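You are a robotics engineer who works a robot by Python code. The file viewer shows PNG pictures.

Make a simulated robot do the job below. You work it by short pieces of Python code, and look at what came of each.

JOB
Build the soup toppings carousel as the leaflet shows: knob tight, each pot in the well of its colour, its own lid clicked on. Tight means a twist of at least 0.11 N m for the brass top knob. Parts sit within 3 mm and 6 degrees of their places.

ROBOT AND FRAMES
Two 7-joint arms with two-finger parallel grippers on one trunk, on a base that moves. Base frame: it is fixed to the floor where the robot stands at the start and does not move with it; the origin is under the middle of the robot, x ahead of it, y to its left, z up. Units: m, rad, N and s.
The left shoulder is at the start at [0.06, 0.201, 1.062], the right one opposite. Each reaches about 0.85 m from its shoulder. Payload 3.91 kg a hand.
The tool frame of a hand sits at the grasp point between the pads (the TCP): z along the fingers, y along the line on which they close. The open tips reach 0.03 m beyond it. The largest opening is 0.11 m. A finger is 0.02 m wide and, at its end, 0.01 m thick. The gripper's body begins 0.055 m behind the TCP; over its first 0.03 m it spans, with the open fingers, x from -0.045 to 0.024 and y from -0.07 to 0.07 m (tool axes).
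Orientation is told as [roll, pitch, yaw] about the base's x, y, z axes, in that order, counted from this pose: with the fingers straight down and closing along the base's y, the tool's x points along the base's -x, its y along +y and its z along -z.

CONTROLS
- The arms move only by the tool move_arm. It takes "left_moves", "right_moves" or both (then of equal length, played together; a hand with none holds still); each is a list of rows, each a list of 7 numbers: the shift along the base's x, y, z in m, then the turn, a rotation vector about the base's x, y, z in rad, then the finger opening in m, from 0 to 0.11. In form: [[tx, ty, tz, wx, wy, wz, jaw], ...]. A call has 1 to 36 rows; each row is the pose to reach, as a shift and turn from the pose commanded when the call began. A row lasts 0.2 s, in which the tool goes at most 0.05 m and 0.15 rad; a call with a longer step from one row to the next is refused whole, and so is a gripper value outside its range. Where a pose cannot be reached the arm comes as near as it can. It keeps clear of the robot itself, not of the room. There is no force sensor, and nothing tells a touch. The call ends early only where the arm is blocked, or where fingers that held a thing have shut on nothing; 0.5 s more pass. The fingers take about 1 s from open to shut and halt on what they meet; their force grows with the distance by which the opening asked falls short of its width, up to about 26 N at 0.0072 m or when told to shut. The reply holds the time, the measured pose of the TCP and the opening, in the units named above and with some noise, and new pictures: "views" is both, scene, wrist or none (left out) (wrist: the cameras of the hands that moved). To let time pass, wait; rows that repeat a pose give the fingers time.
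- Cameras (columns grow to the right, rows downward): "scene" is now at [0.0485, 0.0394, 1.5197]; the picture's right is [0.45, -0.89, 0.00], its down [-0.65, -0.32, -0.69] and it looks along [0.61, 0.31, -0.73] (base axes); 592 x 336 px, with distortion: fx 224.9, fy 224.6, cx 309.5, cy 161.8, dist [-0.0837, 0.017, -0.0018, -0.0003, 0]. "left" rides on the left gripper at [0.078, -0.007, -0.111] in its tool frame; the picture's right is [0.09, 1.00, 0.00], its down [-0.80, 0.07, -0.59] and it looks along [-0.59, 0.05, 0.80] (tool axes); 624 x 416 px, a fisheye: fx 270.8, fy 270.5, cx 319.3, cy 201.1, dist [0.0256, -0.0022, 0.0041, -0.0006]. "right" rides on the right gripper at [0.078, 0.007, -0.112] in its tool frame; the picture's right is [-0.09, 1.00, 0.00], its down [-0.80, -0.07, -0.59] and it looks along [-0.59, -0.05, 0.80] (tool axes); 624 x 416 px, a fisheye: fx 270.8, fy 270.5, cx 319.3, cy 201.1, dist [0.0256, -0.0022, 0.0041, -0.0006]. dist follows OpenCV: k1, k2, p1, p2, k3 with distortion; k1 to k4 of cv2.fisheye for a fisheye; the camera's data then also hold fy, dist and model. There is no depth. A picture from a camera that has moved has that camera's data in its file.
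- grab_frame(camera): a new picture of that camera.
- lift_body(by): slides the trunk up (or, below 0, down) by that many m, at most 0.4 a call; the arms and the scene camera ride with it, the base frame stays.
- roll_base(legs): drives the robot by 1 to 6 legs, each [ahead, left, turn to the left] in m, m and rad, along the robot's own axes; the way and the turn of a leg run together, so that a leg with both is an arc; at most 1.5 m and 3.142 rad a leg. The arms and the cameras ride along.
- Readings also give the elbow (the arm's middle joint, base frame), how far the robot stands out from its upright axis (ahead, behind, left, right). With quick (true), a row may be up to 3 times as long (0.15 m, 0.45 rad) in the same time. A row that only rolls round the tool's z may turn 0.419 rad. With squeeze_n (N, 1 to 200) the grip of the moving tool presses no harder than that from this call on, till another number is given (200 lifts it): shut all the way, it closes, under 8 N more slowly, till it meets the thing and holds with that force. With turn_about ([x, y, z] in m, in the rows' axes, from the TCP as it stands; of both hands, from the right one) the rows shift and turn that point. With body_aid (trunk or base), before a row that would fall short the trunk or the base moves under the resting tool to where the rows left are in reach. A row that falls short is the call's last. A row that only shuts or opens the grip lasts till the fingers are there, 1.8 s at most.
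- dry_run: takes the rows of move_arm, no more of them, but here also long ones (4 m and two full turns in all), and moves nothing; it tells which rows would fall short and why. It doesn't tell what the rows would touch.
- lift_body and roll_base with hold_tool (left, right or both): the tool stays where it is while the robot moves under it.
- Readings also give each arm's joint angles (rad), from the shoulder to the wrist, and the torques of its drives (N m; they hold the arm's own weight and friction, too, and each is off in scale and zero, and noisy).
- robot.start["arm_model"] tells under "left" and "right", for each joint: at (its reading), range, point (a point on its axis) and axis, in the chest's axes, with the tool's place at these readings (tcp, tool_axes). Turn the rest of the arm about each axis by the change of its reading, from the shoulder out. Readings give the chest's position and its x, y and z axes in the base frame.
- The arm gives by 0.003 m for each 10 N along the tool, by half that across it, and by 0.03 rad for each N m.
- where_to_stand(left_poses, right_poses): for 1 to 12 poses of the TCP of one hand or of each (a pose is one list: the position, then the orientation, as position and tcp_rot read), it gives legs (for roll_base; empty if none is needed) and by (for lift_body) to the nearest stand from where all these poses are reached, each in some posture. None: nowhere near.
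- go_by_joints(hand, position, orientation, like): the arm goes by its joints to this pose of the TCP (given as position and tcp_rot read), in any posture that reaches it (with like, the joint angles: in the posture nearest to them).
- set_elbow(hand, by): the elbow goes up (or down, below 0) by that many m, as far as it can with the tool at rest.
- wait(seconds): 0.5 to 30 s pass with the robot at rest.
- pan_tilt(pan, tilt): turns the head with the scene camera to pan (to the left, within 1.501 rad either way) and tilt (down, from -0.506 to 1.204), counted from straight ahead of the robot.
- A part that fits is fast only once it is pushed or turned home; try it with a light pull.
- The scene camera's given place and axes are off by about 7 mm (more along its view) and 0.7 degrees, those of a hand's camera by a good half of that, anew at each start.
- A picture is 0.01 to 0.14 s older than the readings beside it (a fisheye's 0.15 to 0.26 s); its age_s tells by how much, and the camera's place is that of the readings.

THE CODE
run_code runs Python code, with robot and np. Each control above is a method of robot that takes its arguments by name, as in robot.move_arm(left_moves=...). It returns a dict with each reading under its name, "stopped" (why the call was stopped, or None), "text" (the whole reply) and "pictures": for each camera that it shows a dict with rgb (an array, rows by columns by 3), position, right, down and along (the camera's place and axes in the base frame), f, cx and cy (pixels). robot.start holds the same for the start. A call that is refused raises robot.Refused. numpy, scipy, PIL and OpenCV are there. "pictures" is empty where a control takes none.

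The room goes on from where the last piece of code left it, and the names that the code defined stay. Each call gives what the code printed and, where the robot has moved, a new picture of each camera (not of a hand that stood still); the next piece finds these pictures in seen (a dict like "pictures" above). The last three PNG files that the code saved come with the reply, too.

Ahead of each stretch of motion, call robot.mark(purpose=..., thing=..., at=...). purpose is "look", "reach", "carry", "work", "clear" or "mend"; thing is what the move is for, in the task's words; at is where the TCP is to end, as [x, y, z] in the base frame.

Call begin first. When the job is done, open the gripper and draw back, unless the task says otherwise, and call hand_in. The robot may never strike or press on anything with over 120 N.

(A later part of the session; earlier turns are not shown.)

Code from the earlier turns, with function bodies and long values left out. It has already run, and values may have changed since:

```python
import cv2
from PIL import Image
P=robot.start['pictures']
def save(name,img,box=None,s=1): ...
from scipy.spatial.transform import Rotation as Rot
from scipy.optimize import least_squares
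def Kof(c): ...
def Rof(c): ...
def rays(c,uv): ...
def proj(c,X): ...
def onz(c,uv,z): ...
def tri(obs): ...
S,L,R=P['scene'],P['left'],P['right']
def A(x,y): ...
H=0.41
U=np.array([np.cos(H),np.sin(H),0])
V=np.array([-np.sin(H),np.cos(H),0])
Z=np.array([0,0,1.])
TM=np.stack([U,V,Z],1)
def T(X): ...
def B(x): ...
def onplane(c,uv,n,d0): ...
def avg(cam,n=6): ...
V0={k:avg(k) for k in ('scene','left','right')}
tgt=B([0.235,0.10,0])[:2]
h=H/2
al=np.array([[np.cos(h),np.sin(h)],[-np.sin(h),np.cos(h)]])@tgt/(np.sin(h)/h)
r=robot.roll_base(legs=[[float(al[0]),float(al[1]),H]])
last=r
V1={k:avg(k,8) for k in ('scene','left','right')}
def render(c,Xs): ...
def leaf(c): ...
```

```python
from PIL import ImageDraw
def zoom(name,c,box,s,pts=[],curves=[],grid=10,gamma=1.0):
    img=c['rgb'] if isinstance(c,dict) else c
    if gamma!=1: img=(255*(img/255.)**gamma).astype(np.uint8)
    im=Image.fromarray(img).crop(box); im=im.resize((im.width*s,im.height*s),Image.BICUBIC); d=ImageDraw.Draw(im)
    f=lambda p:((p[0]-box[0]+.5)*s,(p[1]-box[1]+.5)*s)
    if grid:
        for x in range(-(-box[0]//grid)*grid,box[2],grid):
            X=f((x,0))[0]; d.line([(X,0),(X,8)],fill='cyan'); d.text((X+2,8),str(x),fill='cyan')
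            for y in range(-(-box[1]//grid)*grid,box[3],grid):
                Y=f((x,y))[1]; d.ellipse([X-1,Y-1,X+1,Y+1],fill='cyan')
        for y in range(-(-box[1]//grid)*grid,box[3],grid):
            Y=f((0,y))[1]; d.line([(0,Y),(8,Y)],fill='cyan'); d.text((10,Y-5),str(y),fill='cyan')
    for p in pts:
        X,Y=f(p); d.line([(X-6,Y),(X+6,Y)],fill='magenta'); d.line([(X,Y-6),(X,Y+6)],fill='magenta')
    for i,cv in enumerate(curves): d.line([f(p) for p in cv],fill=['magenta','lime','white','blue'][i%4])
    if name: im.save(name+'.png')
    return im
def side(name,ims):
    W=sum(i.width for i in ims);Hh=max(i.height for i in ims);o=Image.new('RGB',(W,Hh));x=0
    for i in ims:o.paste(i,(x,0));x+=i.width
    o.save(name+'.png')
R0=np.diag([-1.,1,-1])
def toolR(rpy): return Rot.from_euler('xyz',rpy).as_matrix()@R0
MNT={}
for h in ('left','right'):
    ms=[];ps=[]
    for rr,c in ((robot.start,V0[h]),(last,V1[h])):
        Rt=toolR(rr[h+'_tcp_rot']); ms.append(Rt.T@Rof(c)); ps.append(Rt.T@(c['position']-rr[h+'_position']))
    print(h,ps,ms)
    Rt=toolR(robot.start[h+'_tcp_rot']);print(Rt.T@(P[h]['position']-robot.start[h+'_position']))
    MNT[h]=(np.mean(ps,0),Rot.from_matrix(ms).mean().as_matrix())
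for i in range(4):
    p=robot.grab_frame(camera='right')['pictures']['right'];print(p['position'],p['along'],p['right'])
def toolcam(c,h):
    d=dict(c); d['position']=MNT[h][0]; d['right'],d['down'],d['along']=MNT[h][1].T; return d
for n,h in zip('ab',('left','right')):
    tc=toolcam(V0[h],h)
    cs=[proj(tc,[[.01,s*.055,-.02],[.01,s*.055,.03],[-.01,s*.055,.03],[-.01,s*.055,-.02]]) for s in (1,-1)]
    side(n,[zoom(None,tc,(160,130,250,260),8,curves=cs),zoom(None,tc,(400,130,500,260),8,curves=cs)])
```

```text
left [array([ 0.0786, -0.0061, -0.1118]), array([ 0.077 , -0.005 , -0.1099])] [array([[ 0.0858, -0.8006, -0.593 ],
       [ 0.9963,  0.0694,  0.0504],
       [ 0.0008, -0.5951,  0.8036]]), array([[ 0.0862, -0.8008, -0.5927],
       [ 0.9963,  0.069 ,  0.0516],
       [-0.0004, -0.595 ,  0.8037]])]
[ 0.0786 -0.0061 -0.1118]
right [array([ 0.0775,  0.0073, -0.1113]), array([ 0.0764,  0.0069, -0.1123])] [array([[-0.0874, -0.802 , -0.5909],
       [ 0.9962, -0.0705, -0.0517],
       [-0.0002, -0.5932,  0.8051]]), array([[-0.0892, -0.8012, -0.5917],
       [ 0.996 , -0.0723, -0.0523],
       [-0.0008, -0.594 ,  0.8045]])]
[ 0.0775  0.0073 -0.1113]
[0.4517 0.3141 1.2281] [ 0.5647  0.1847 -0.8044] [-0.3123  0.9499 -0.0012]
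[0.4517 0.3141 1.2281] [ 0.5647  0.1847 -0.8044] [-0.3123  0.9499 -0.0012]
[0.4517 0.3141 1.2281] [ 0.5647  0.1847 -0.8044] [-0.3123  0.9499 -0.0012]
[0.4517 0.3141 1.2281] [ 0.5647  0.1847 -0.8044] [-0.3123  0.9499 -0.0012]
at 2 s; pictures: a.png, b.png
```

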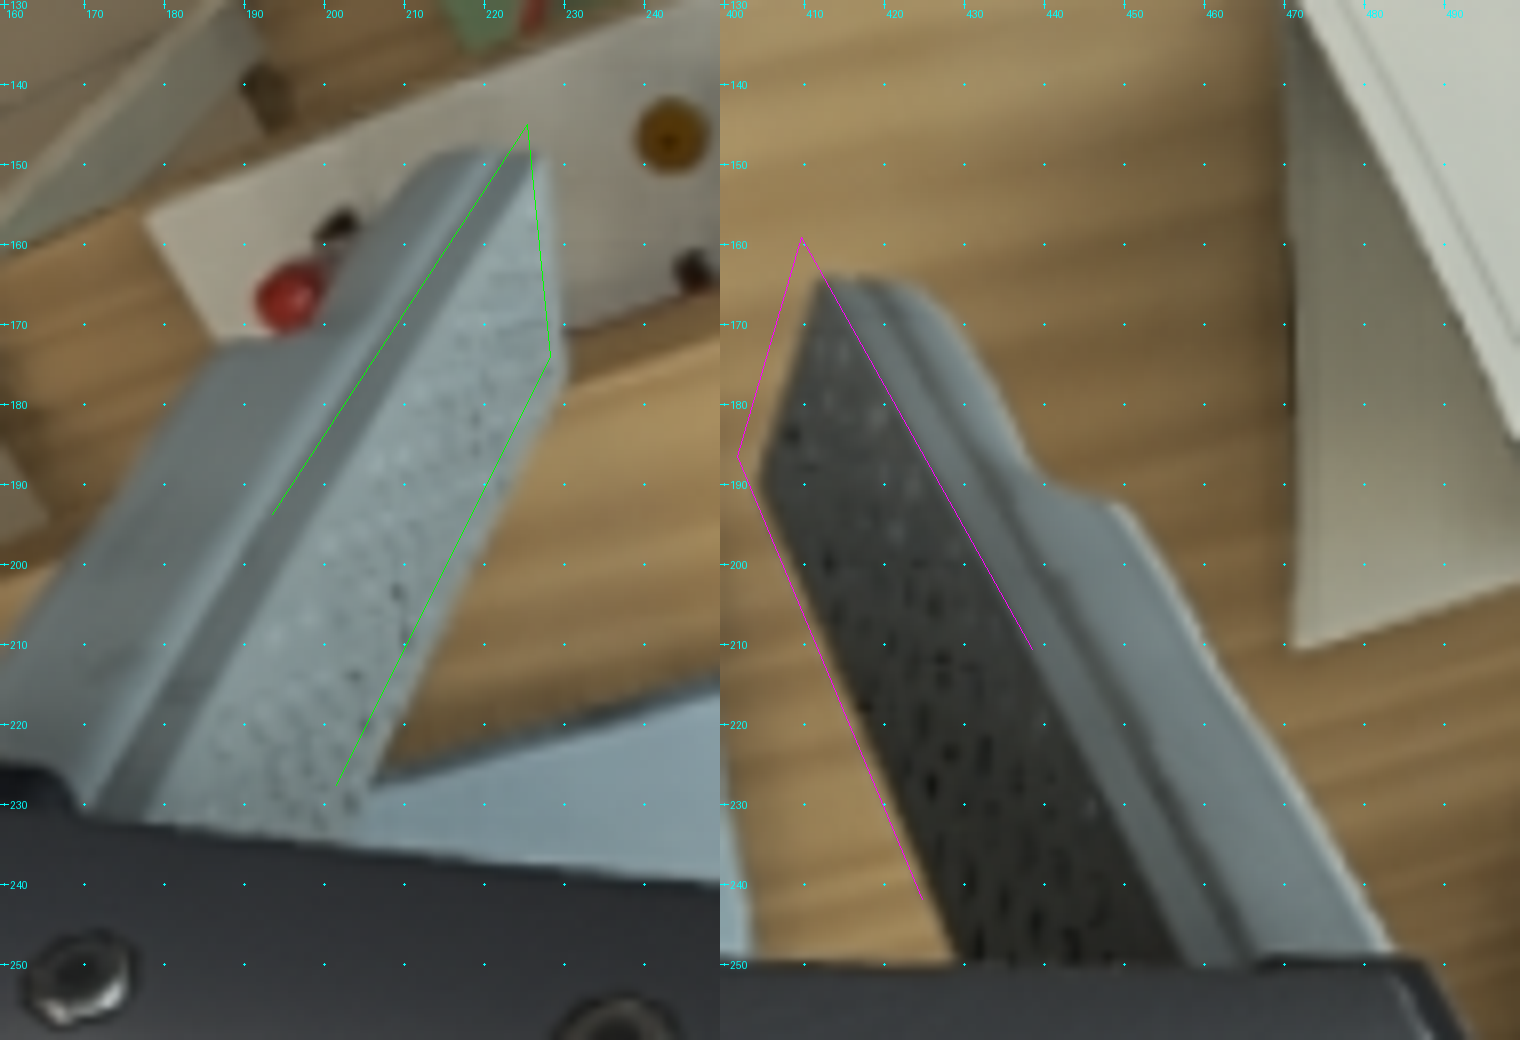

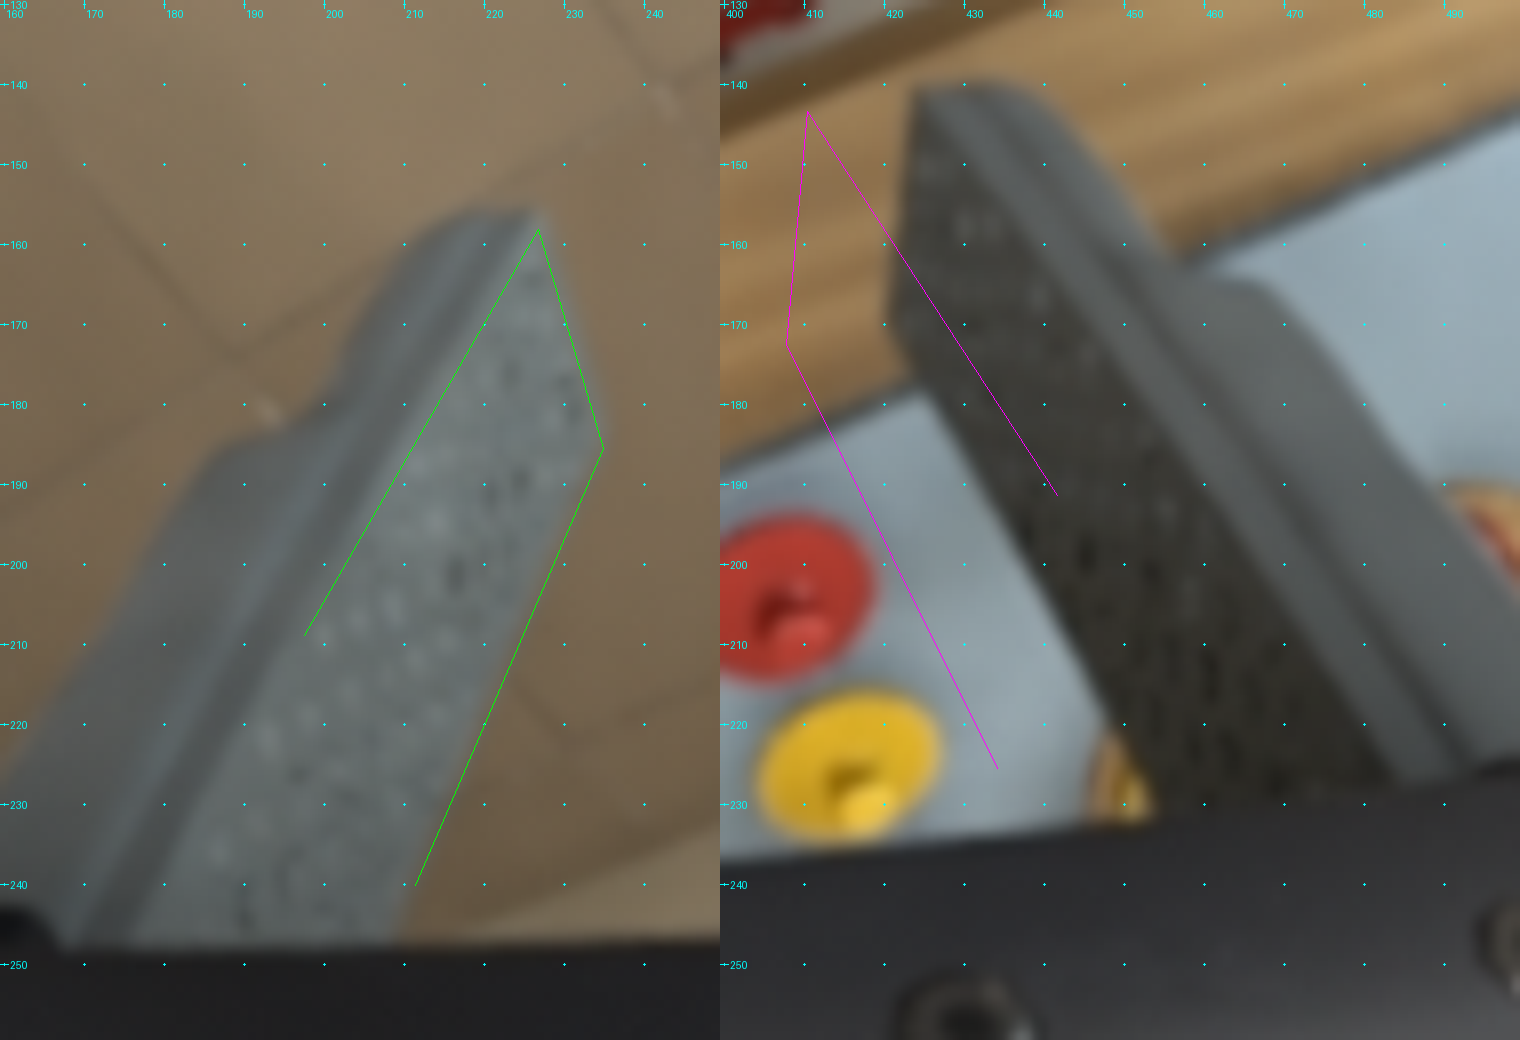

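```python
def sq(c,p,hw=14,s=12,**k): return zoom(None,c,(int(p[0])-hw,int(p[1])-hw,int(p[0])+hw,int(p[1])+hw),s,grid=5,**k)
side('a',[sq(V0['left'],p,gamma=.7) for p in [(170,252),(237,261),(415,270),(474,270)]])
side('b',[sq(V0['right'],p,gamma=.7) for p in [(158,270),(225,271),(431,259),(503,249)]])
```

```text
at 2 s; pictures: a.png, b.png
```

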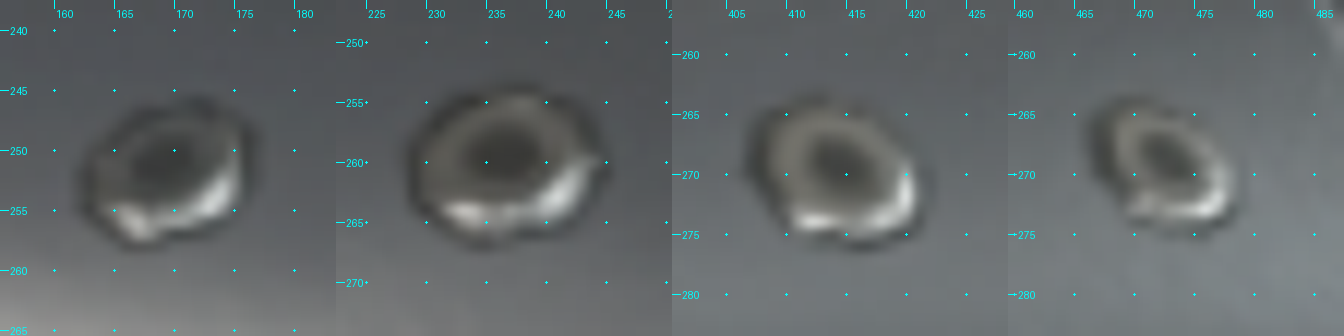

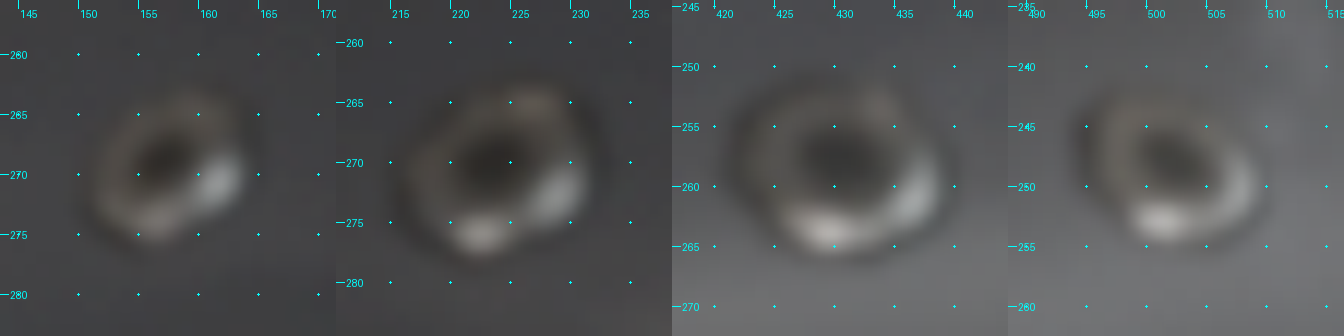

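```python
SCR={'left':[(169.7,251),(236.4,259.8),(414.3,269.4),(472.6,268.8)],'right':[(157.5,269.2),(223.8,270.2),(430.5,258),(502.2,248.2)]}
COR={'left':[(226.3,148.3),(230.5,176.5),(411.8,164),(404.2,190)],'right':[(227,155.3),(236,184),(423.3,140),(420.2,170.3)]}
EDG={'left':[(177.5,232),(206,228),(458,249.5),(428.7,249.5)],'right':[(175.5,247.5),(208.7,247),(484.5,227),(453.7,231.5)]}
def corr(c,d):  # correction in the camera's own axes
    o=dict(c); M=Rof(c); o['position']=c['position']+M@d[:3]; M=M@Rot.from_rotvec(d[3:6]).as_matrix(); o['right'],o['down'],o['along']=M.T; return o
Mn=lambda s: Rot.from_matrix(np.array([[0.0874*s,-0.8012,-0.592],[0.9962,0.0703*s,0.0519*s],[0,-0.5943,0.8043]])).as_matrix()
MNT={'left':(np.array([0.0778,-0.0068,-0.1114]),Mn(1)),'right':(np.array([0.0778,0.0068,-0.1116]),Mn(-1))}
def gripres(dl,dr,g):
    res=[]
    wx,zt,sx,sz,y1,y2,hw=g
    for h,d in (('left',dl),('right',dr)):
        tc=corr(toolcam(V0[h],h),d)
        res+=list((proj(tc,[[sx,-y2,sz],[sx,-y1,sz],[sx,y1,sz],[sx,y2,sz]])-SCR[h]).ravel()/.3)
        C=np.array([[wx,-hw,zt],[-wx,-hw,zt],[wx,hw,zt],[-wx,hw,zt]])
        res+=list((proj(tc,C)-COR[h]).ravel()/.6)
        for c_,e in zip(C,EDG[h]):
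            n=np.cross(c_-tc['position'],[0,0,1]);n/=np.linalg.norm(n); res.append(rays(tc,e)[0]@n*270/.7)
        res+=list(d[:3]/.004)+list(d[3:6]/.006)
    res+=[(wx-.01)/.0005,(zt-.03)/.001,(hw-.055)/.0003]
    return np.array(res)
x0=np.r_[np.zeros(12),.01,.03,.024,-.065,.025,.045,.055]
s=least_squares(lambda x:gripres(x[:6],x[6:12],x[12:]),x0,x_scale=.001)
print(s.x[:6],s.x[6:12],s.x[12:]);print(s.fun.round(1));print(np.sqrt(np.diag(np.linalg.inv(s.jac.T@s.jac))))
CAL={'left':s.x[:6],'right':s.x[6:12],'scene':np.zeros(6)};G=s.x[12:]
def tcam(c,d=None):
    o=corr(c,CAL[c['cam']] if d is None else d)
    for k in ('position','right','down','along'): o[k]=T(o[k])
    return o
zoom('a',V1['left'],(0,120,220,260),7)
zoom('b',V1['scene'],(300,160,490,305),8)
zoom('c',V1['right'],(135,65,465,240),5)
```

```text
[-0.0004 -0.0016 -0.0003  0.002   0.0005 -0.003 ] [-0.0034  0.0004  0.0104 -0.0044 -0.0021  0.0003] [ 0.0098  0.0294  0.0238 -0.0642  0.0245  0.0447  0.0552]
[-0.6  1.   0.4 -0.8  0.2 -0.  -0.3  0.   2.3  0.2 -0.3  0.4  0.3 -0.9 -0.5  0.1  0.4  0.9  0.2  0.1 -0.1 -0.4 -0.1  0.3  0.1 -0.5 -0.4 -0.3  0.2
  0.4  0.3  0.1 -0.6 -0.4  0.4 -0.  -0.5 -0.   0.7  0.3 -0.   0.3 -0.3 -0.1 -0.1 -0.2 -0.8  0.1  2.6 -0.7 -0.3  0.1 -0.4 -0.6  0.6]
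[0.0004 0.0007 0.0011 0.0033 0.0026 0.0013 0.0002 0.0007 0.0011 0.0032 0.0019 0.0011 0.0001 0.0009 0.0014 0.0016 0.0007 0.0012 0.0003]
at 2 s; pictures: a.png, b.png, c.png
```

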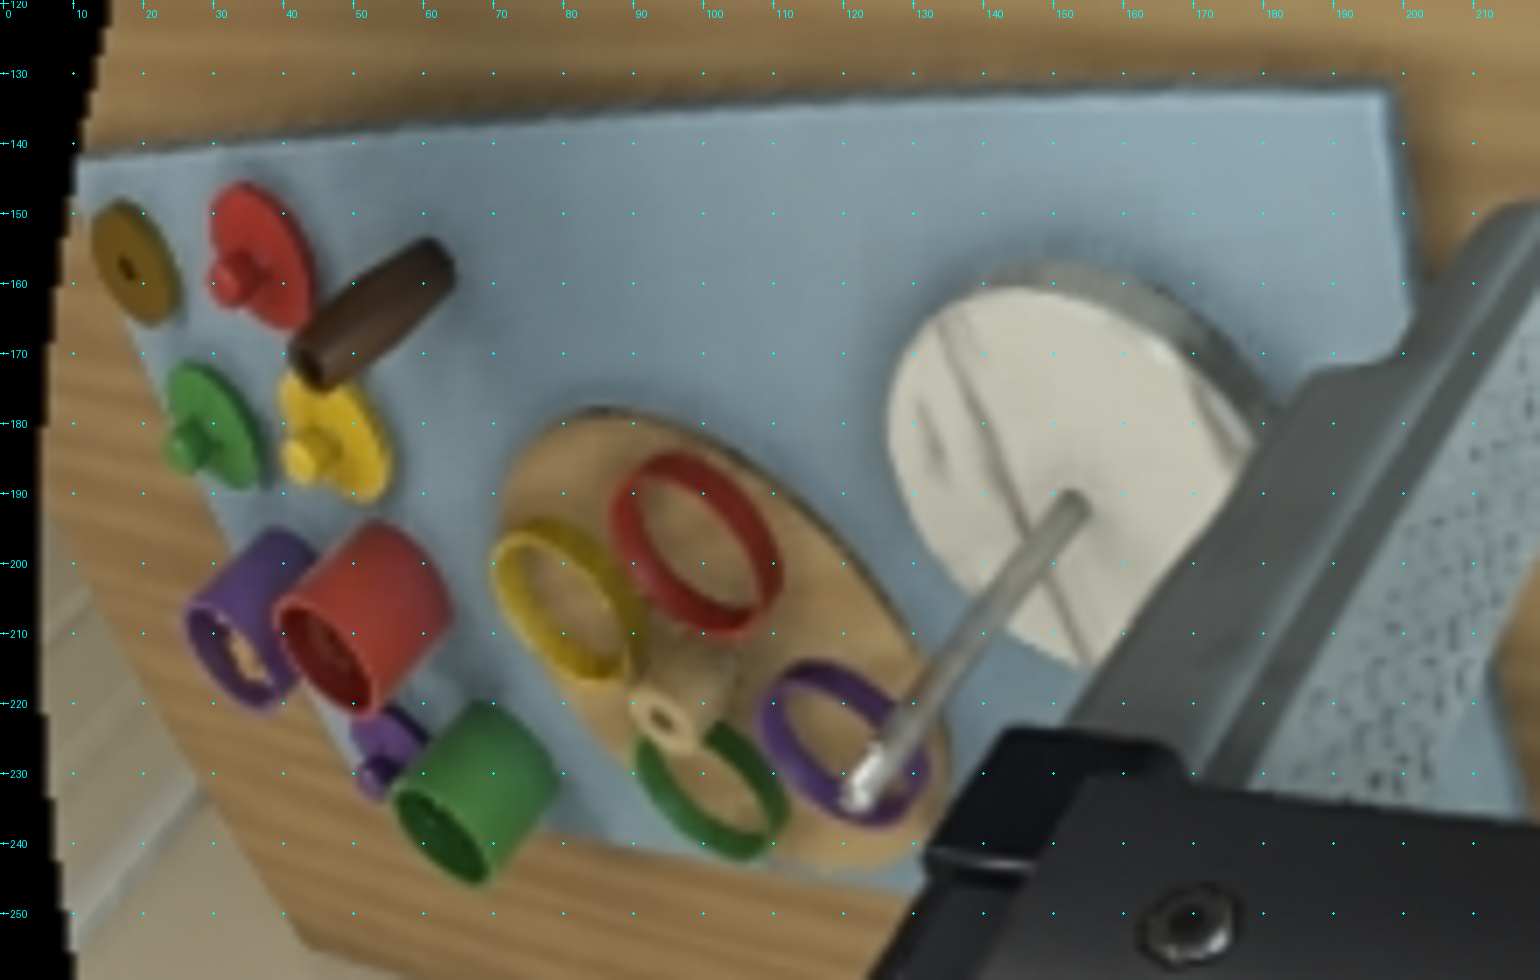

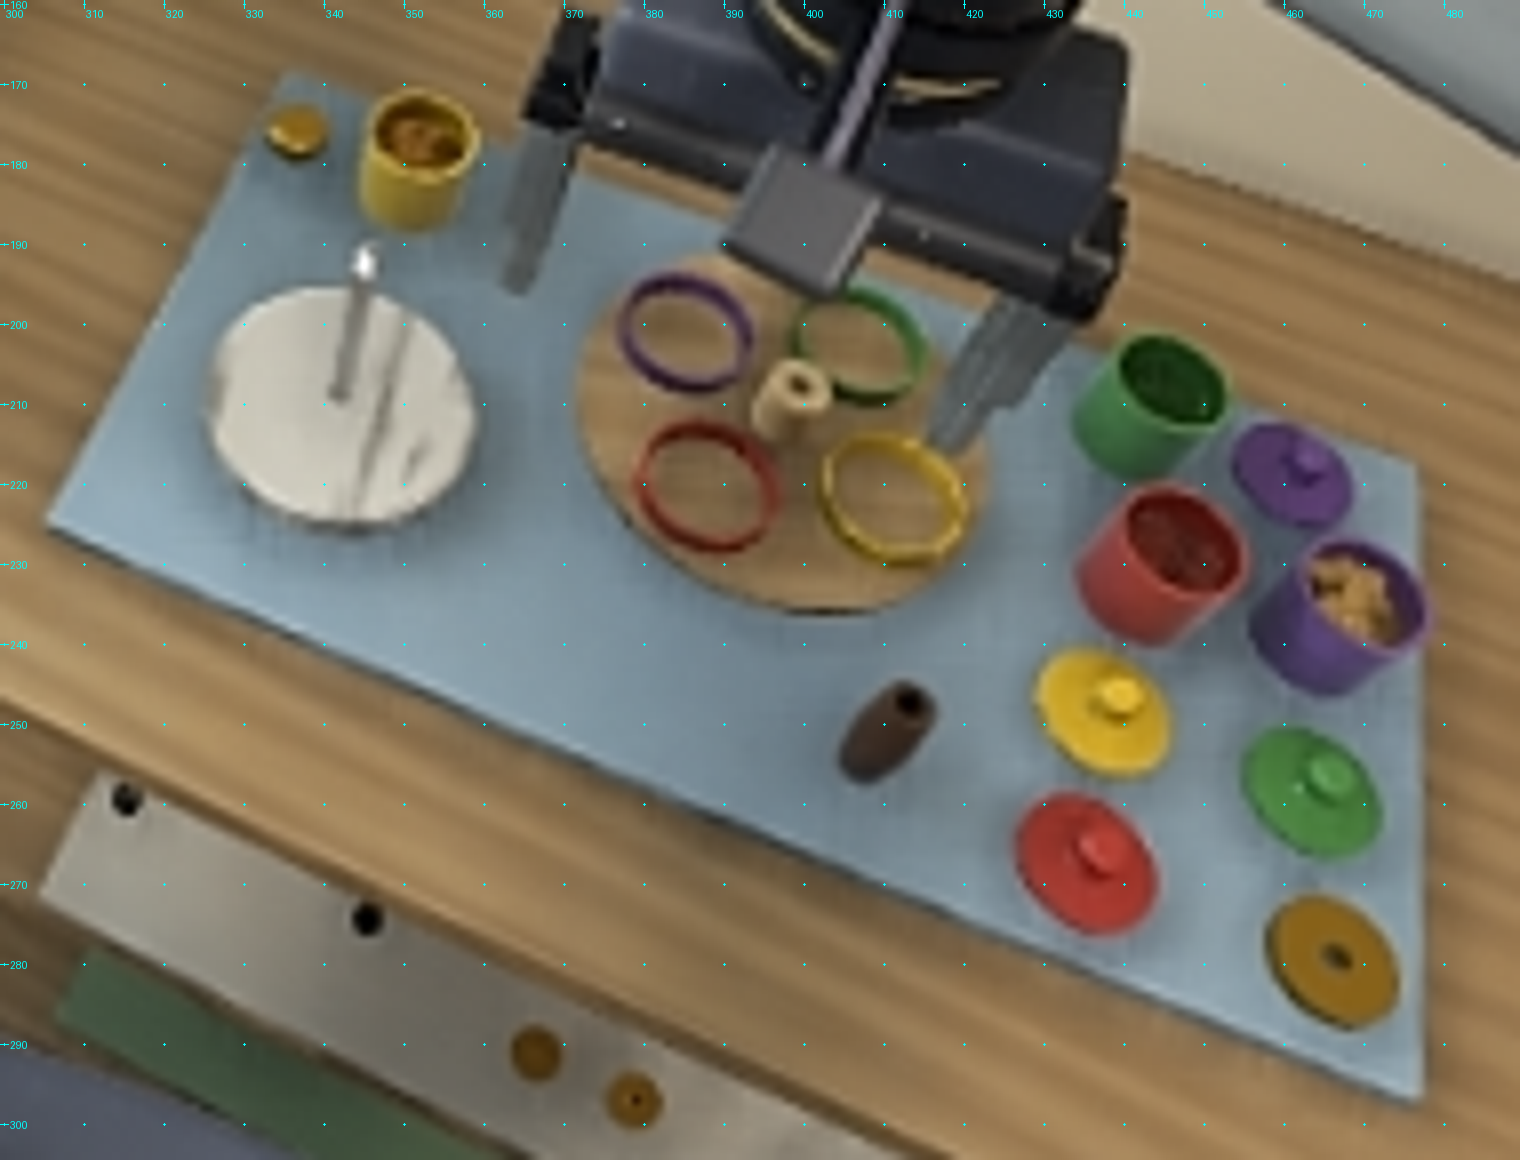

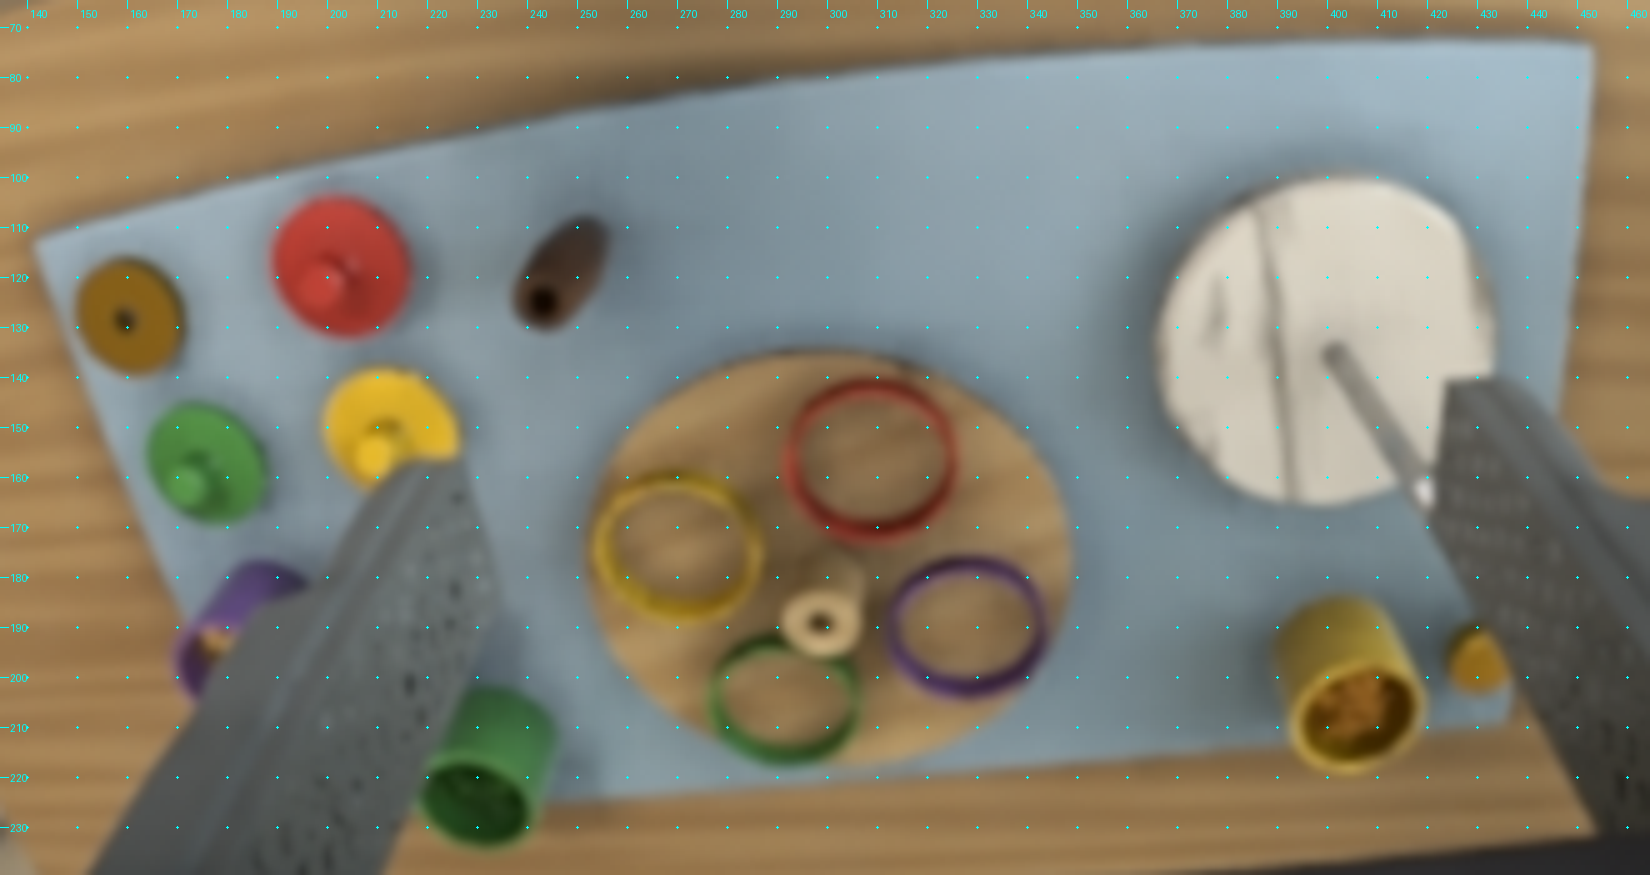

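```python
def zp(box,s): return lambda X,Y:(X/s-.5+box[0],Y/s-.5+box[1])
l_=zp((0,120),7);s_=zp((300,160),8);r_=zp((135,65),5)
VIEWS={'L1':V1['left'],'S1':V1['scene'],'R1':V1['right']}
OBS={
'mat_nl':{'L1':l_(1387,92),'S1':s_(46,522),'R1':r_(1594,44)},
'mat_nr':{'S1':s_(1423,1099),'R1':r_(31,243)},
'mat_fl':{'S1':s_(287,69),'R1':r_(1508,722)},
'washer':{'L1':l_(127,268),'S1':s_(1337,957),'R1':r_(125,320)},
'sleeve':{'L1':l_(310,365),'S1':s_(909,702),'R1':r_(543,302)},
'hub':{'L1':l_(661,721),'S1':s_(799,384),'R1':r_(821,623)},
'rod0':{'L1':l_(1074,504),'S1':s_(340,394),'R1':r_(1335,354)},
'rod1':{'L1':l_(855,800),'S1':s_(367,252)},
'rlid':{'L1':l_(229,283),'S1':s_(1102,851),'R1':r_(320,286)},
'ylid':{'L1':l_(303,464),'S1':s_(1121,692),'R1':r_(373,456)},
'glid':{'L1':l_(183,452),'S1':s_(1331,770),'R1':r_(187,486)},
'plid':{'L1':l_(373,781),'S1':s_(1307,459)},
'gpot':{'L1':l_(441,835),'S1':s_(1172,381),'R1':r_(478,805)},
'rpot':{'L1':l_(325,659),'S1':s_(1185,541)},
'ppot':{'L1':l_(231,659),'S1':s_(1363,596)},
'ypot':{'S1':s_(423,134),'R1':r_(1358,718)},
'knob':{'S1':s_(299,128),'R1':r_(1481,665)},
'wr':{'L1':l_(690,552),'S1':s_(708,484),'R1':r_(871,464)},
'wy':{'L1':l_(562,610),'S1':s_(896,497),'R1':r_(676,551)},
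'wp':{'L1':l_(838,751),'S1':s_(687,331),'R1':r_(968,631)},
}
def bundle():
    names=list(OBS); X0=[tri([(tcam(VIEWS[v]),uv) for v,uv in OBS[n].items()])[0] for n in names]
    def f(x):
        d={'left':x[:6],'right':x[6:12],'scene':x[12:18]}; X=x[25:].reshape(-1,3)
        cs={v:tcam(c,d[c['cam']]) for v,c in VIEWS.items()}
        res=[gripres(x[:6],x[6:12],x[18:25]),x[12:15]/.008,x[15:18]/.012]
        for n,p in zip(names,X):
            for v,uv in OBS[n].items(): res.append((proj(cs[v],p)[0]-uv)/.4)
        D=dict(zip(names,X))
        res.append(np.array([D['mat_nl'][2]-D['mat_nr'][2],D['mat_nl'][2]-D['mat_fl'][2],*(D['rod0']-D['rod1'])[:2],D['ypot'][2]-D['gpot'][2],D['rpot'][2]-D['gpot'][2],D['ppot'][2]-D['gpot'][2]])/.0003)
        return np.concatenate(res)
    s=least_squares(f,np.r_[CAL['left'],CAL['right'],CAL['scene'],G,np.ravel(X0)],x_scale=.001,loss='soft_l1',f_scale=2)
    return s,dict(zip(names,s.x[25:].reshape(-1,3)))
s,PT=bundle()
print(s.x[:18].reshape(3,6),s.x[18:25]);print(s.fun.round(1))
for k,v in PT.items():print(k,v)
CAL={'left':s.x[:6],'right':s.x[6:12],'scene':s.x[12:18]};G=s.x[18:25]
```

```text
[[-0.0005 -0.0017 -0.0002  0.001   0.0015 -0.0035]
 [-0.0033  0.0004  0.0106 -0.0035 -0.0025  0.0003]
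 [ 0.0051  0.0004  0.008  -0.008  -0.0073  0.0002]] [ 0.0098  0.0295  0.0231 -0.0635  0.0249  0.0453  0.0551]
[-0.7  0.9  0.5 -0.8  0.3  0.1 -0.5  0.1  2.5 -0.  -0.2  0.2  0.3 -1.  -0.5 -0.   0.1  0.7  0.2  0.1 -0.1 -0.4 -0.   0.2  0.2 -0.6 -0.4 -0.3  0.2
  0.3  0.3  0.1 -0.5 -0.3  0.4  0.1 -0.5  0.1  0.6  0.4 -0.   0.4 -0.2 -0.1 -0.1 -0.1 -0.8  0.1  2.6 -0.6 -0.4  0.  -0.4 -0.5  0.4  0.6  0.   1.
 -0.7 -0.6  0.  -0.   0.3 -0.4 -0.1 -0.2 -0.2 -0.1  0.3  0.   0.2 -0.   0.9  0.2  0.4  0.1 -0.1 -0.3 -0.1 -0.3  0.1  0.2  0.5 -0.3  0.3 -0.2 -0.2
  0.   0.3  0.2  0.5  0.1 -0.   0.3  0.5  0.2  0.3  0.3 -0.4 -0.1 -0.3  0.7 -0.4  0.  -0.2  0.8 -0.7  0.2 -0.4 -0.4 -0.6  0.3  0.5  0.6  0.6 -0.2
  0.5 -0.   1.2  0.4  0.2 -0.  -0.3  0.1 -0.3  0.9  0.8 -0.6 -0.  -1.  -0.6  0.1  0.1  0.   0.3 -0.6 -0.5 -0.  -1.2  0.2  0.2  0.1  0.1  0.  -0.2
 -0.  -0.1  0.1 -0.   0.2 -0.5 -0.  -0.2 -0.  -0.5 -0.8 -0.4 -0.4  0.3 -0.  -0.1  0.  -0.2  0.  -0.  -0.   0.   0.  -0.1 -0.   0.  -0.1]
mat_nl [0.6278 0.3279 0.7662]
mat_nr [ 0.6362 -0.2563  0.7662]
mat_fl [0.9283 0.3326 0.7662]
washer [ 0.6736 -0.2178  0.7754]
sleeve [ 0.6775 -0.0286  0.8283]
hub [0.8214 0.0387 0.8056]
rod0 [0.7335 0.2285 0.792 ]
rod1 [0.7335 0.2286 0.9059]
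rlid [ 0.6711 -0.1214  0.7906]
ylid [ 0.7395 -0.1196  0.7931]
glid [ 0.7403 -0.2043  0.7927]
plid [ 0.8938 -0.1884  0.7929]
gpot [ 0.8904 -0.1165  0.8157]
rpot [ 0.8077 -0.1296  0.8157]
ppot [ 0.8156 -0.2033  0.8156]
ypot [0.8777 0.2425 0.8156]
knob [0.888  0.3099 0.7741]
wr [0.7685 0.0626 0.7837]
wy [ 0.7979 -0.0157  0.7841]
wp [0.8449 0.0918 0.7839]
at 2 s; pictures: none, as the robot has not moved
```

```python
def campose(c,h):
    Rt=Rof(c)@MNT[h][1].T; Rt=Rot.from_matrix(Rt).as_matrix(); p=c['position']-Rt@MNT[h][0]; return T(p),TM.T@Rt
for VV in (V0,V1):
    (pl,Rl),(pr,Rr)=campose(VV['left'],'left'),campose(VV['right'],'right')
    print(pl,pr,Rl.T@(pr-pl),Rot.from_matrix(Rl.T@Rr).as_rotvec())
print(T(last['left_position']),T(last['right_position']))
print(seen['right']['position'],V1['right']['position'])
def pose(h): return campose(robot.grab_frame(camera=h)['pictures'][h],h)
def ori(az,tilt=0):
    # az: table azimuth (deg) of the camera side (tool +x); tilt (deg): fingers lean toward that side
    a,t=np.radians([az,tilt]); e=np.array([np.cos(a),np.sin(a),0])
    z=np.sin(t)*e-np.cos(t)*Z; x=np.cos(t)*e+np.sin(t)*Z
    return np.stack([x,np.cross(z,x),z],1)
JAW={'left':.11,'right':.11}
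from scipy.ndimage import gaussian_filter1d
def path(h,wps,v=0.04,w=0.125,n=None,start=None,smooth=0.015,ease=True):
    p0,Ra=start or pose(h)
    K=[np.r_[0,0,0,0,0,0,JAW[h]]]
    for p,Rm,j in wps:
        rv=K[-1][3:6] if Rm is None else Rot.from_matrix(Rm@Ra.T).as_rotvec()
        K.append(np.r_[np.array(p)-p0,rv,K[-1][6] if j is None else j])
    K=np.array(K); d=np.diff(K,axis=0)
    seg=np.maximum(np.maximum(np.linalg.norm(d[:,:3],axis=1)/v,np.linalg.norm(d[:,3:6],axis=1)/w),1e-3)
    s=np.r_[0,np.cumsum(seg)]; ss=np.linspace(0,s[-1],600)
    D=np.stack([np.interp(ss,s,K[:,i]) for i in range(7)],1)
    if smooth and len(wps)>1:
        sg=smooth/v/s[-1]*600; m=599
        E=np.r_[2*D[0]-D[m:0:-1],D,2*D[-1]-D[-2::-1]]; D=gaussian_filter1d(E,sg,axis=0)[m:m+600]
    N=n or int(np.ceil(s[-1]))+(2 if ease and s[-1]>2 else 0)
    wt=np.ones(N)
    if ease and N>=4: wt[[0,-1]]=.35; wt[[1,-2]]=.75
    t=np.cumsum(wt)/wt.sum()*s[-1]
    Q=np.stack([np.interp(t,ss,D[:,i]) for i in range(7)],1); Q[-1]=K[-1]
    return [[*map(float,B(q[:3])),*map(float,B(q[3:6])),float(np.clip(q[6],0,.11))] for q in Q]
def report(r,hs):
    print('t',r['t'],'stopped',r['stopped'])
    for h in hs:
        p,Rm=pose(h); print(h,'pos',p,'read',T(r[h+'_position']),'w',r[h+'_width'],'\n  z',Rm[:,2],'x',Rm[:,0],'\n  q',r[h+'_joint angles'],'\n  tau',r[h+'_joint torques'],'elbow',T(r[h+'_elbow']),'chest',T(r['chest position']))
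def run(left=None,right=None,**k):
    global last
    a={}
    if left: a['left_moves']=left
    if right: a['right_moves']=right
    last=robot.move_arm(**a,**k)
    if left: JAW['left']=left[-1][6]
    if right: JAW['right']=right[-1][6]
    report(last,[h for h,m in (('left',left),('right',right)) if m])
    if last['stopped']: print(last['text'])
    return last
def mark(p,t,at): robot.mark(purpose=p,thing=t,at=[float(x) for x in B(at)])
def dry(h,rows): print(len(rows),robot.dry_run(**{h+'_moves':rows})['text'])
def circ(c,r,n=72,a0=0,a1=360):
    a=np.radians(np.linspace(a0,a1,n+1)); return np.array(c)+r*np.c_[np.cos(a),np.sin(a),0*a]
Rw=ori(90,30)
def tcpfor(pt,Rm,off): return np.array(pt)-Rm@np.array(off)
pw=tcpfor([.6736,-.2178,.767],Rw,[-.01,0,.03]);print(pw)
dry('right',path('right',[(pw+[0,0,.06],Rw,.07),(pw,Rw,.07)]))
dry('right',path('right',[(tcpfor([.7335,.2285,.92],Rw,[-.01,0,.03]),Rw,.07),(tcpfor([.7335,.2285,.793],Rw,[-.01,0,.03]),Rw,.07)]))
ims=[]
for v in ('L1','S1','R1'):
    c=tcam(VIEWS[v]); w=PT['washer']
    ims.append(sq(c,proj(c,w)[0],18,14,curves=[proj(c,circ([w[0],w[1],.7745],.0235)),proj(c,circ([w[0],w[1],.7662],.0235))]))
side('a',ims)
```

```text
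[0.4436 0.2614 1.0439] [ 0.3467 -0.1489  1.1162] [-0.0754 -0.4149 -0.072 ] [-0.001   0.0005 -0.0006]
[0.5425 0.5181 1.0428] [0.6172 0.1007 1.1165] [-0.0763 -0.4172 -0.0732] [-0.0003 -0.0019  0.0006]
[0.5416 0.5163 1.0443] [0.6159 0.1007 1.1158]
[0.4517 0.3141 1.2281] [0.4517 0.3141 1.2281]
[ 0.6736 -0.2241  0.798 ]
17 every row is in reach
19 every row is in reach
at 2 s; pictures: scene, a.png
```

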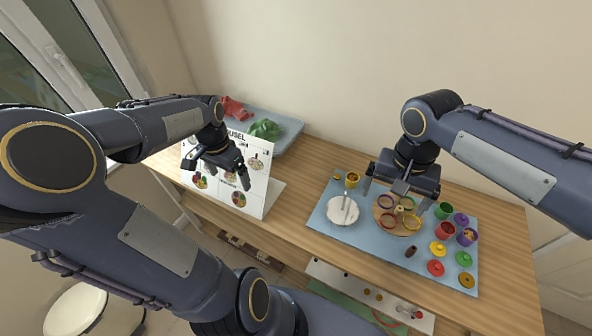

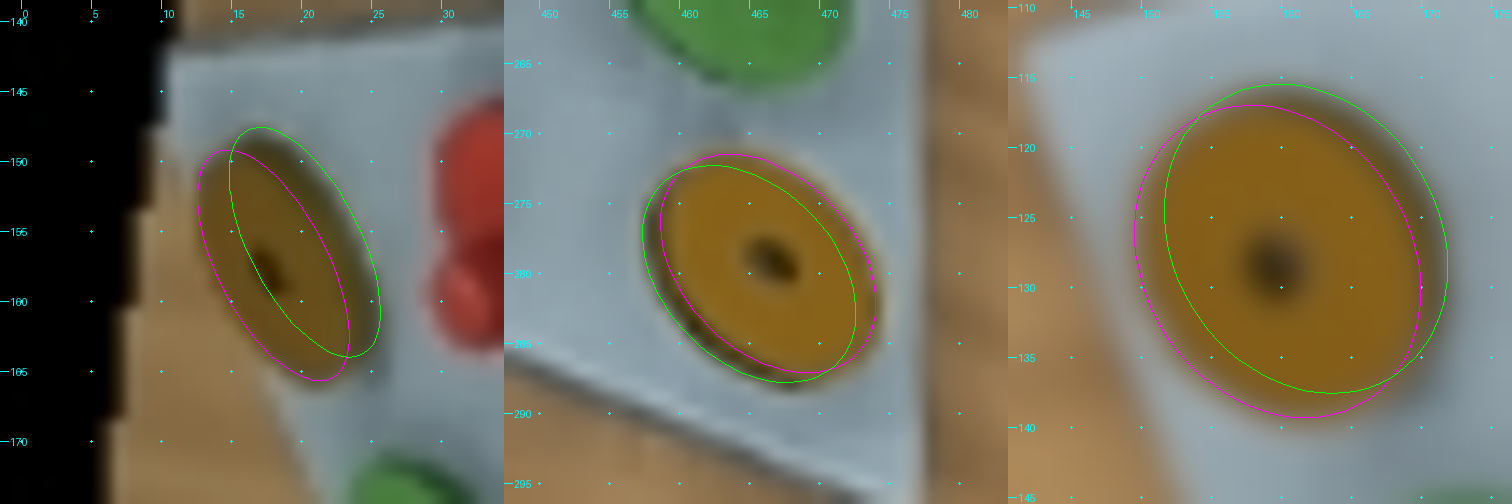

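```python
def meas(r,h):
    p,Rm=campose(robot.grab_frame(camera=h)['pictures'][h],h)
    p2,R2=T(r[h+'_position']),TM.T@toolR(r[h+'_tcp_rot'])
    return (p+p2)/2,Rot.from_matrix([Rm,R2]).mean().as_matrix(),p-p2
CMD={h:meas(last,h)[:2] for h in ('left','right')}
def pose(h): return CMD[h]
LOG=[]
def report(r,hs):
    print('t',r['t'],'stopped',r['stopped'])
    for h in hs:
        p,Rm,d=meas(r,h); LOG.append((h,CMD[h],p,Rm,r))
        print(h,'cmd',CMD[h][0],'meas-cmd mm',((p-CMD[h][0])*1e3).round(1),'cam-read',(d*1e3).round(1),'rot err mrad',(Rot.from_matrix(Rm@CMD[h][1].T).as_rotvec()*1e3).round(1),'w',r[h+'_width'],'\n  q',r[h+'_joint angles'],'tau',r[h+'_joint torques'],'\n  elbow',T(r[h+'_elbow']),'chest',T(r['chest position']))
def run(left=None,right=None,**k):
    global last
    a={}
    if left: a['left_moves']=left
    if right: a['right_moves']=right
    last=robot.move_arm(**a,**k)
    hs=[]
    for h,m in (('left',left),('right',right)):
        if m:
            hs.append(h);JAW[h]=m[-1][6]; p,Rm=CMD[h]; CMD[h]=(p+T(m[-1][:3]),Rot.from_rotvec(T(m[-1][3:6])).as_matrix()@Rm)
    report(last,hs)
    if last['stopped']: print(last['text'])
    return last
def view(name,h,n=6):
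    c=avg(h,n)
    if h!='scene':
        p,Rm,_=meas(last,h); c['position']=B(p+Rm@MNT[h][0]); c['right'],c['down'],c['along']=(TM@Rm@MNT[h][1]).T; c['tcp']=(p,Rm); c['cmd']=CMD[h]
    VIEWS[name]=c; return tcam(c)
Rw=ori(135,31)
OFFW=np.array([-.01,0,.03])+Rw.T@(-0*Z)
pw=tcpfor([.6736,-.2178,.767],Rw,OFFW)
rows=path('right',[(pw+[0,.01,.12],Rw,.066),(pw+[0,0,.04],Rw,.066)])
dry('right',rows)
mark('reach','brass washer',pw)
run(right=rows)
c=view('R2','right')
zoom('a',c,(200,60,440,260),6,pts=[proj(c,p)[0] for p in PT.values()],curves=[proj(c,circ([w[0],w[1],.7745],.0245))])
```

```text
14 every row is in reach
t 5.5 stopped None
right cmd [ 0.6785 -0.2227  0.8379] meas-cmd mm [-0.2 -2.5 -3. ] cam-read [ 0.4  1.  -0.3] rot err mrad [-2.6  1.3 -1.8] w 0.0669 
  q [0.428, 0.864, 0.012, 1.398, -0.124, 1.243, 0.494] tau [-6.45, -22.04, 2.54, -2.4, 0.2, 0.35, -0.02] 
  elbow [ 0.531  -0.2756  1.2354] chest [0.2394 0.0997 1.0619]
at 5 s; pictures: scene, right, a.png
```

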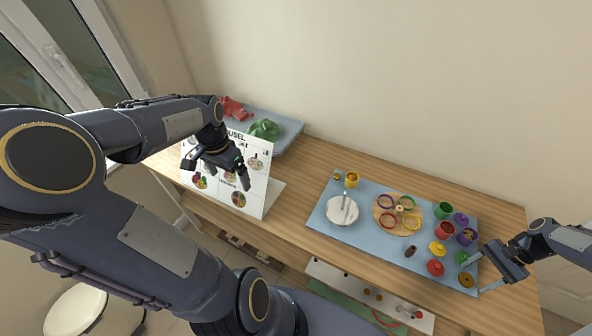

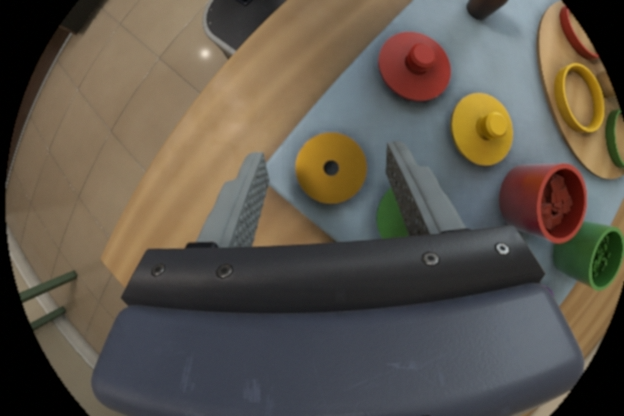

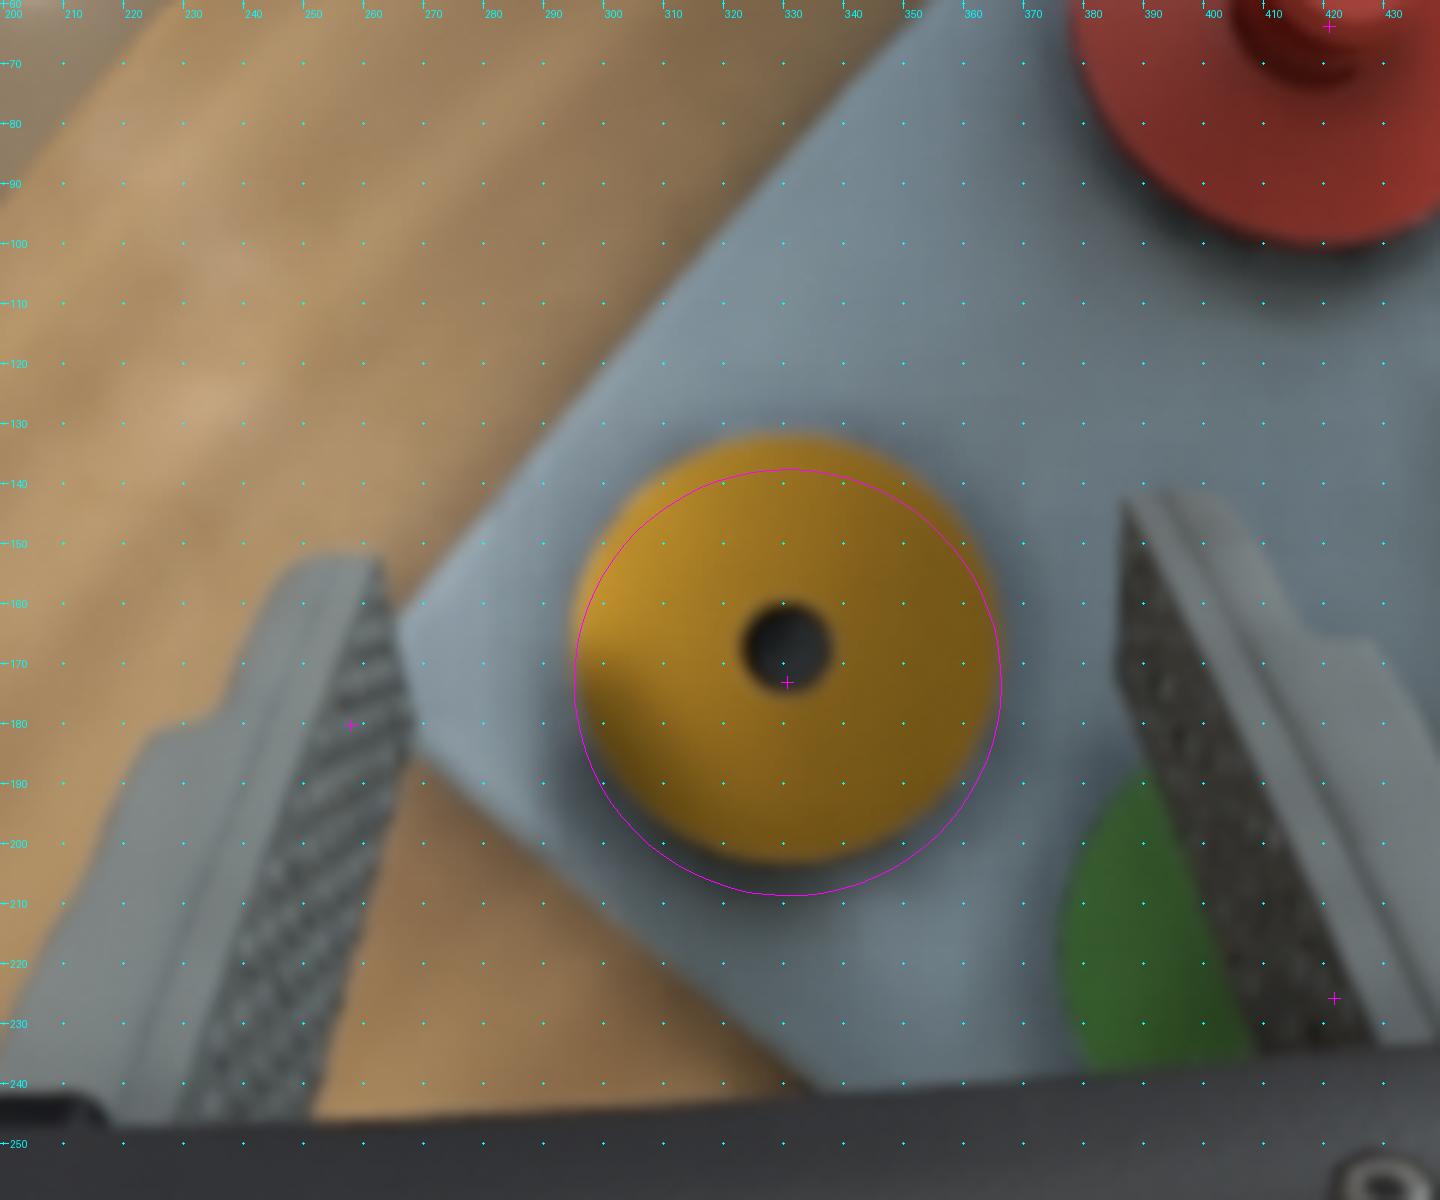

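```python
print(last['text'])
cs=view('S2','scene')
zoom('a',c,(360,0,624,300),5,pts=[proj(c,p)[0] for p in PT.values()])
def fingers(p,Rm,wd): return [p+np.array([[.01,s*wd/2,-.05],[.01,s*wd/2,.03],[-.01,s*wd/2,.03],[-.01,s*wd/2,-.05]])@Rm.T for s in (1,-1)]
zoom('b',cs,(420,220,540,310),12,pts=[proj(cs,p)[0] for p in PT.values()],curves=[proj(cs,f) for f in fingers(*VIEWS['R2']['tcp'],.0669)])
print(cs['position'],tcam(V1['scene'])['position'],cs['along'],tcam(V1['scene'])['along'])
```

```text
t: 5.5
left_position: [0.2917, 0.6895, 1.0451]
left_tcp_rot: [0.0, 0.001, 0.407]
left_width: 0.1099
left_joint angles: [0.487, -0.065, -0.03, 1.92, -0.339, 1.133, -0.396]
left_joint torques: [-1.36, -6.55, 2.08, -5.42, 0.0, -0.05, -0.02]
left_elbow: [0.0931, 0.4856, 1.3855]
right_position: [0.7118, 0.0633, 0.835]
right_tcp_rot: [-0.002, 0.541, -0.377]
right_width: 0.0669
right_joint angles: [0.428, 0.864, 0.012, 1.398, -0.124, 1.243, 0.494]
right_joint torques: [-6.45, -22.04, 2.54, -2.4, 0.2, 0.35, -0.02]
right_elbow: [0.5968, -0.0411, 1.2354]
right joints allow a turn about the tool's z of: [3.316, -4.014]
trunk travel left (down, up): [-0.506, 0.084]
robot x, y, heading: [0.1792, 0.1895, 0.404]
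stands out: [0.574, 0.287, 0.486, 0.454]
chest position: [0.1798, 0.1869, 1.0619]
chest axes: [[0.9185, 0.3955, -0.0016], [-0.3955, 0.9185, 0.0001], [0.0015, 0.0006, 1.0]]
head pan, tilt: [0.463, 0.812]
[0.2941 0.1365 1.5136] [0.2939 0.1382 1.5136] [ 0.6072  0.3091 -0.7319] [ 0.6072  0.3086 -0.7321]
at 5 s; pictures: a.png, b.png
```

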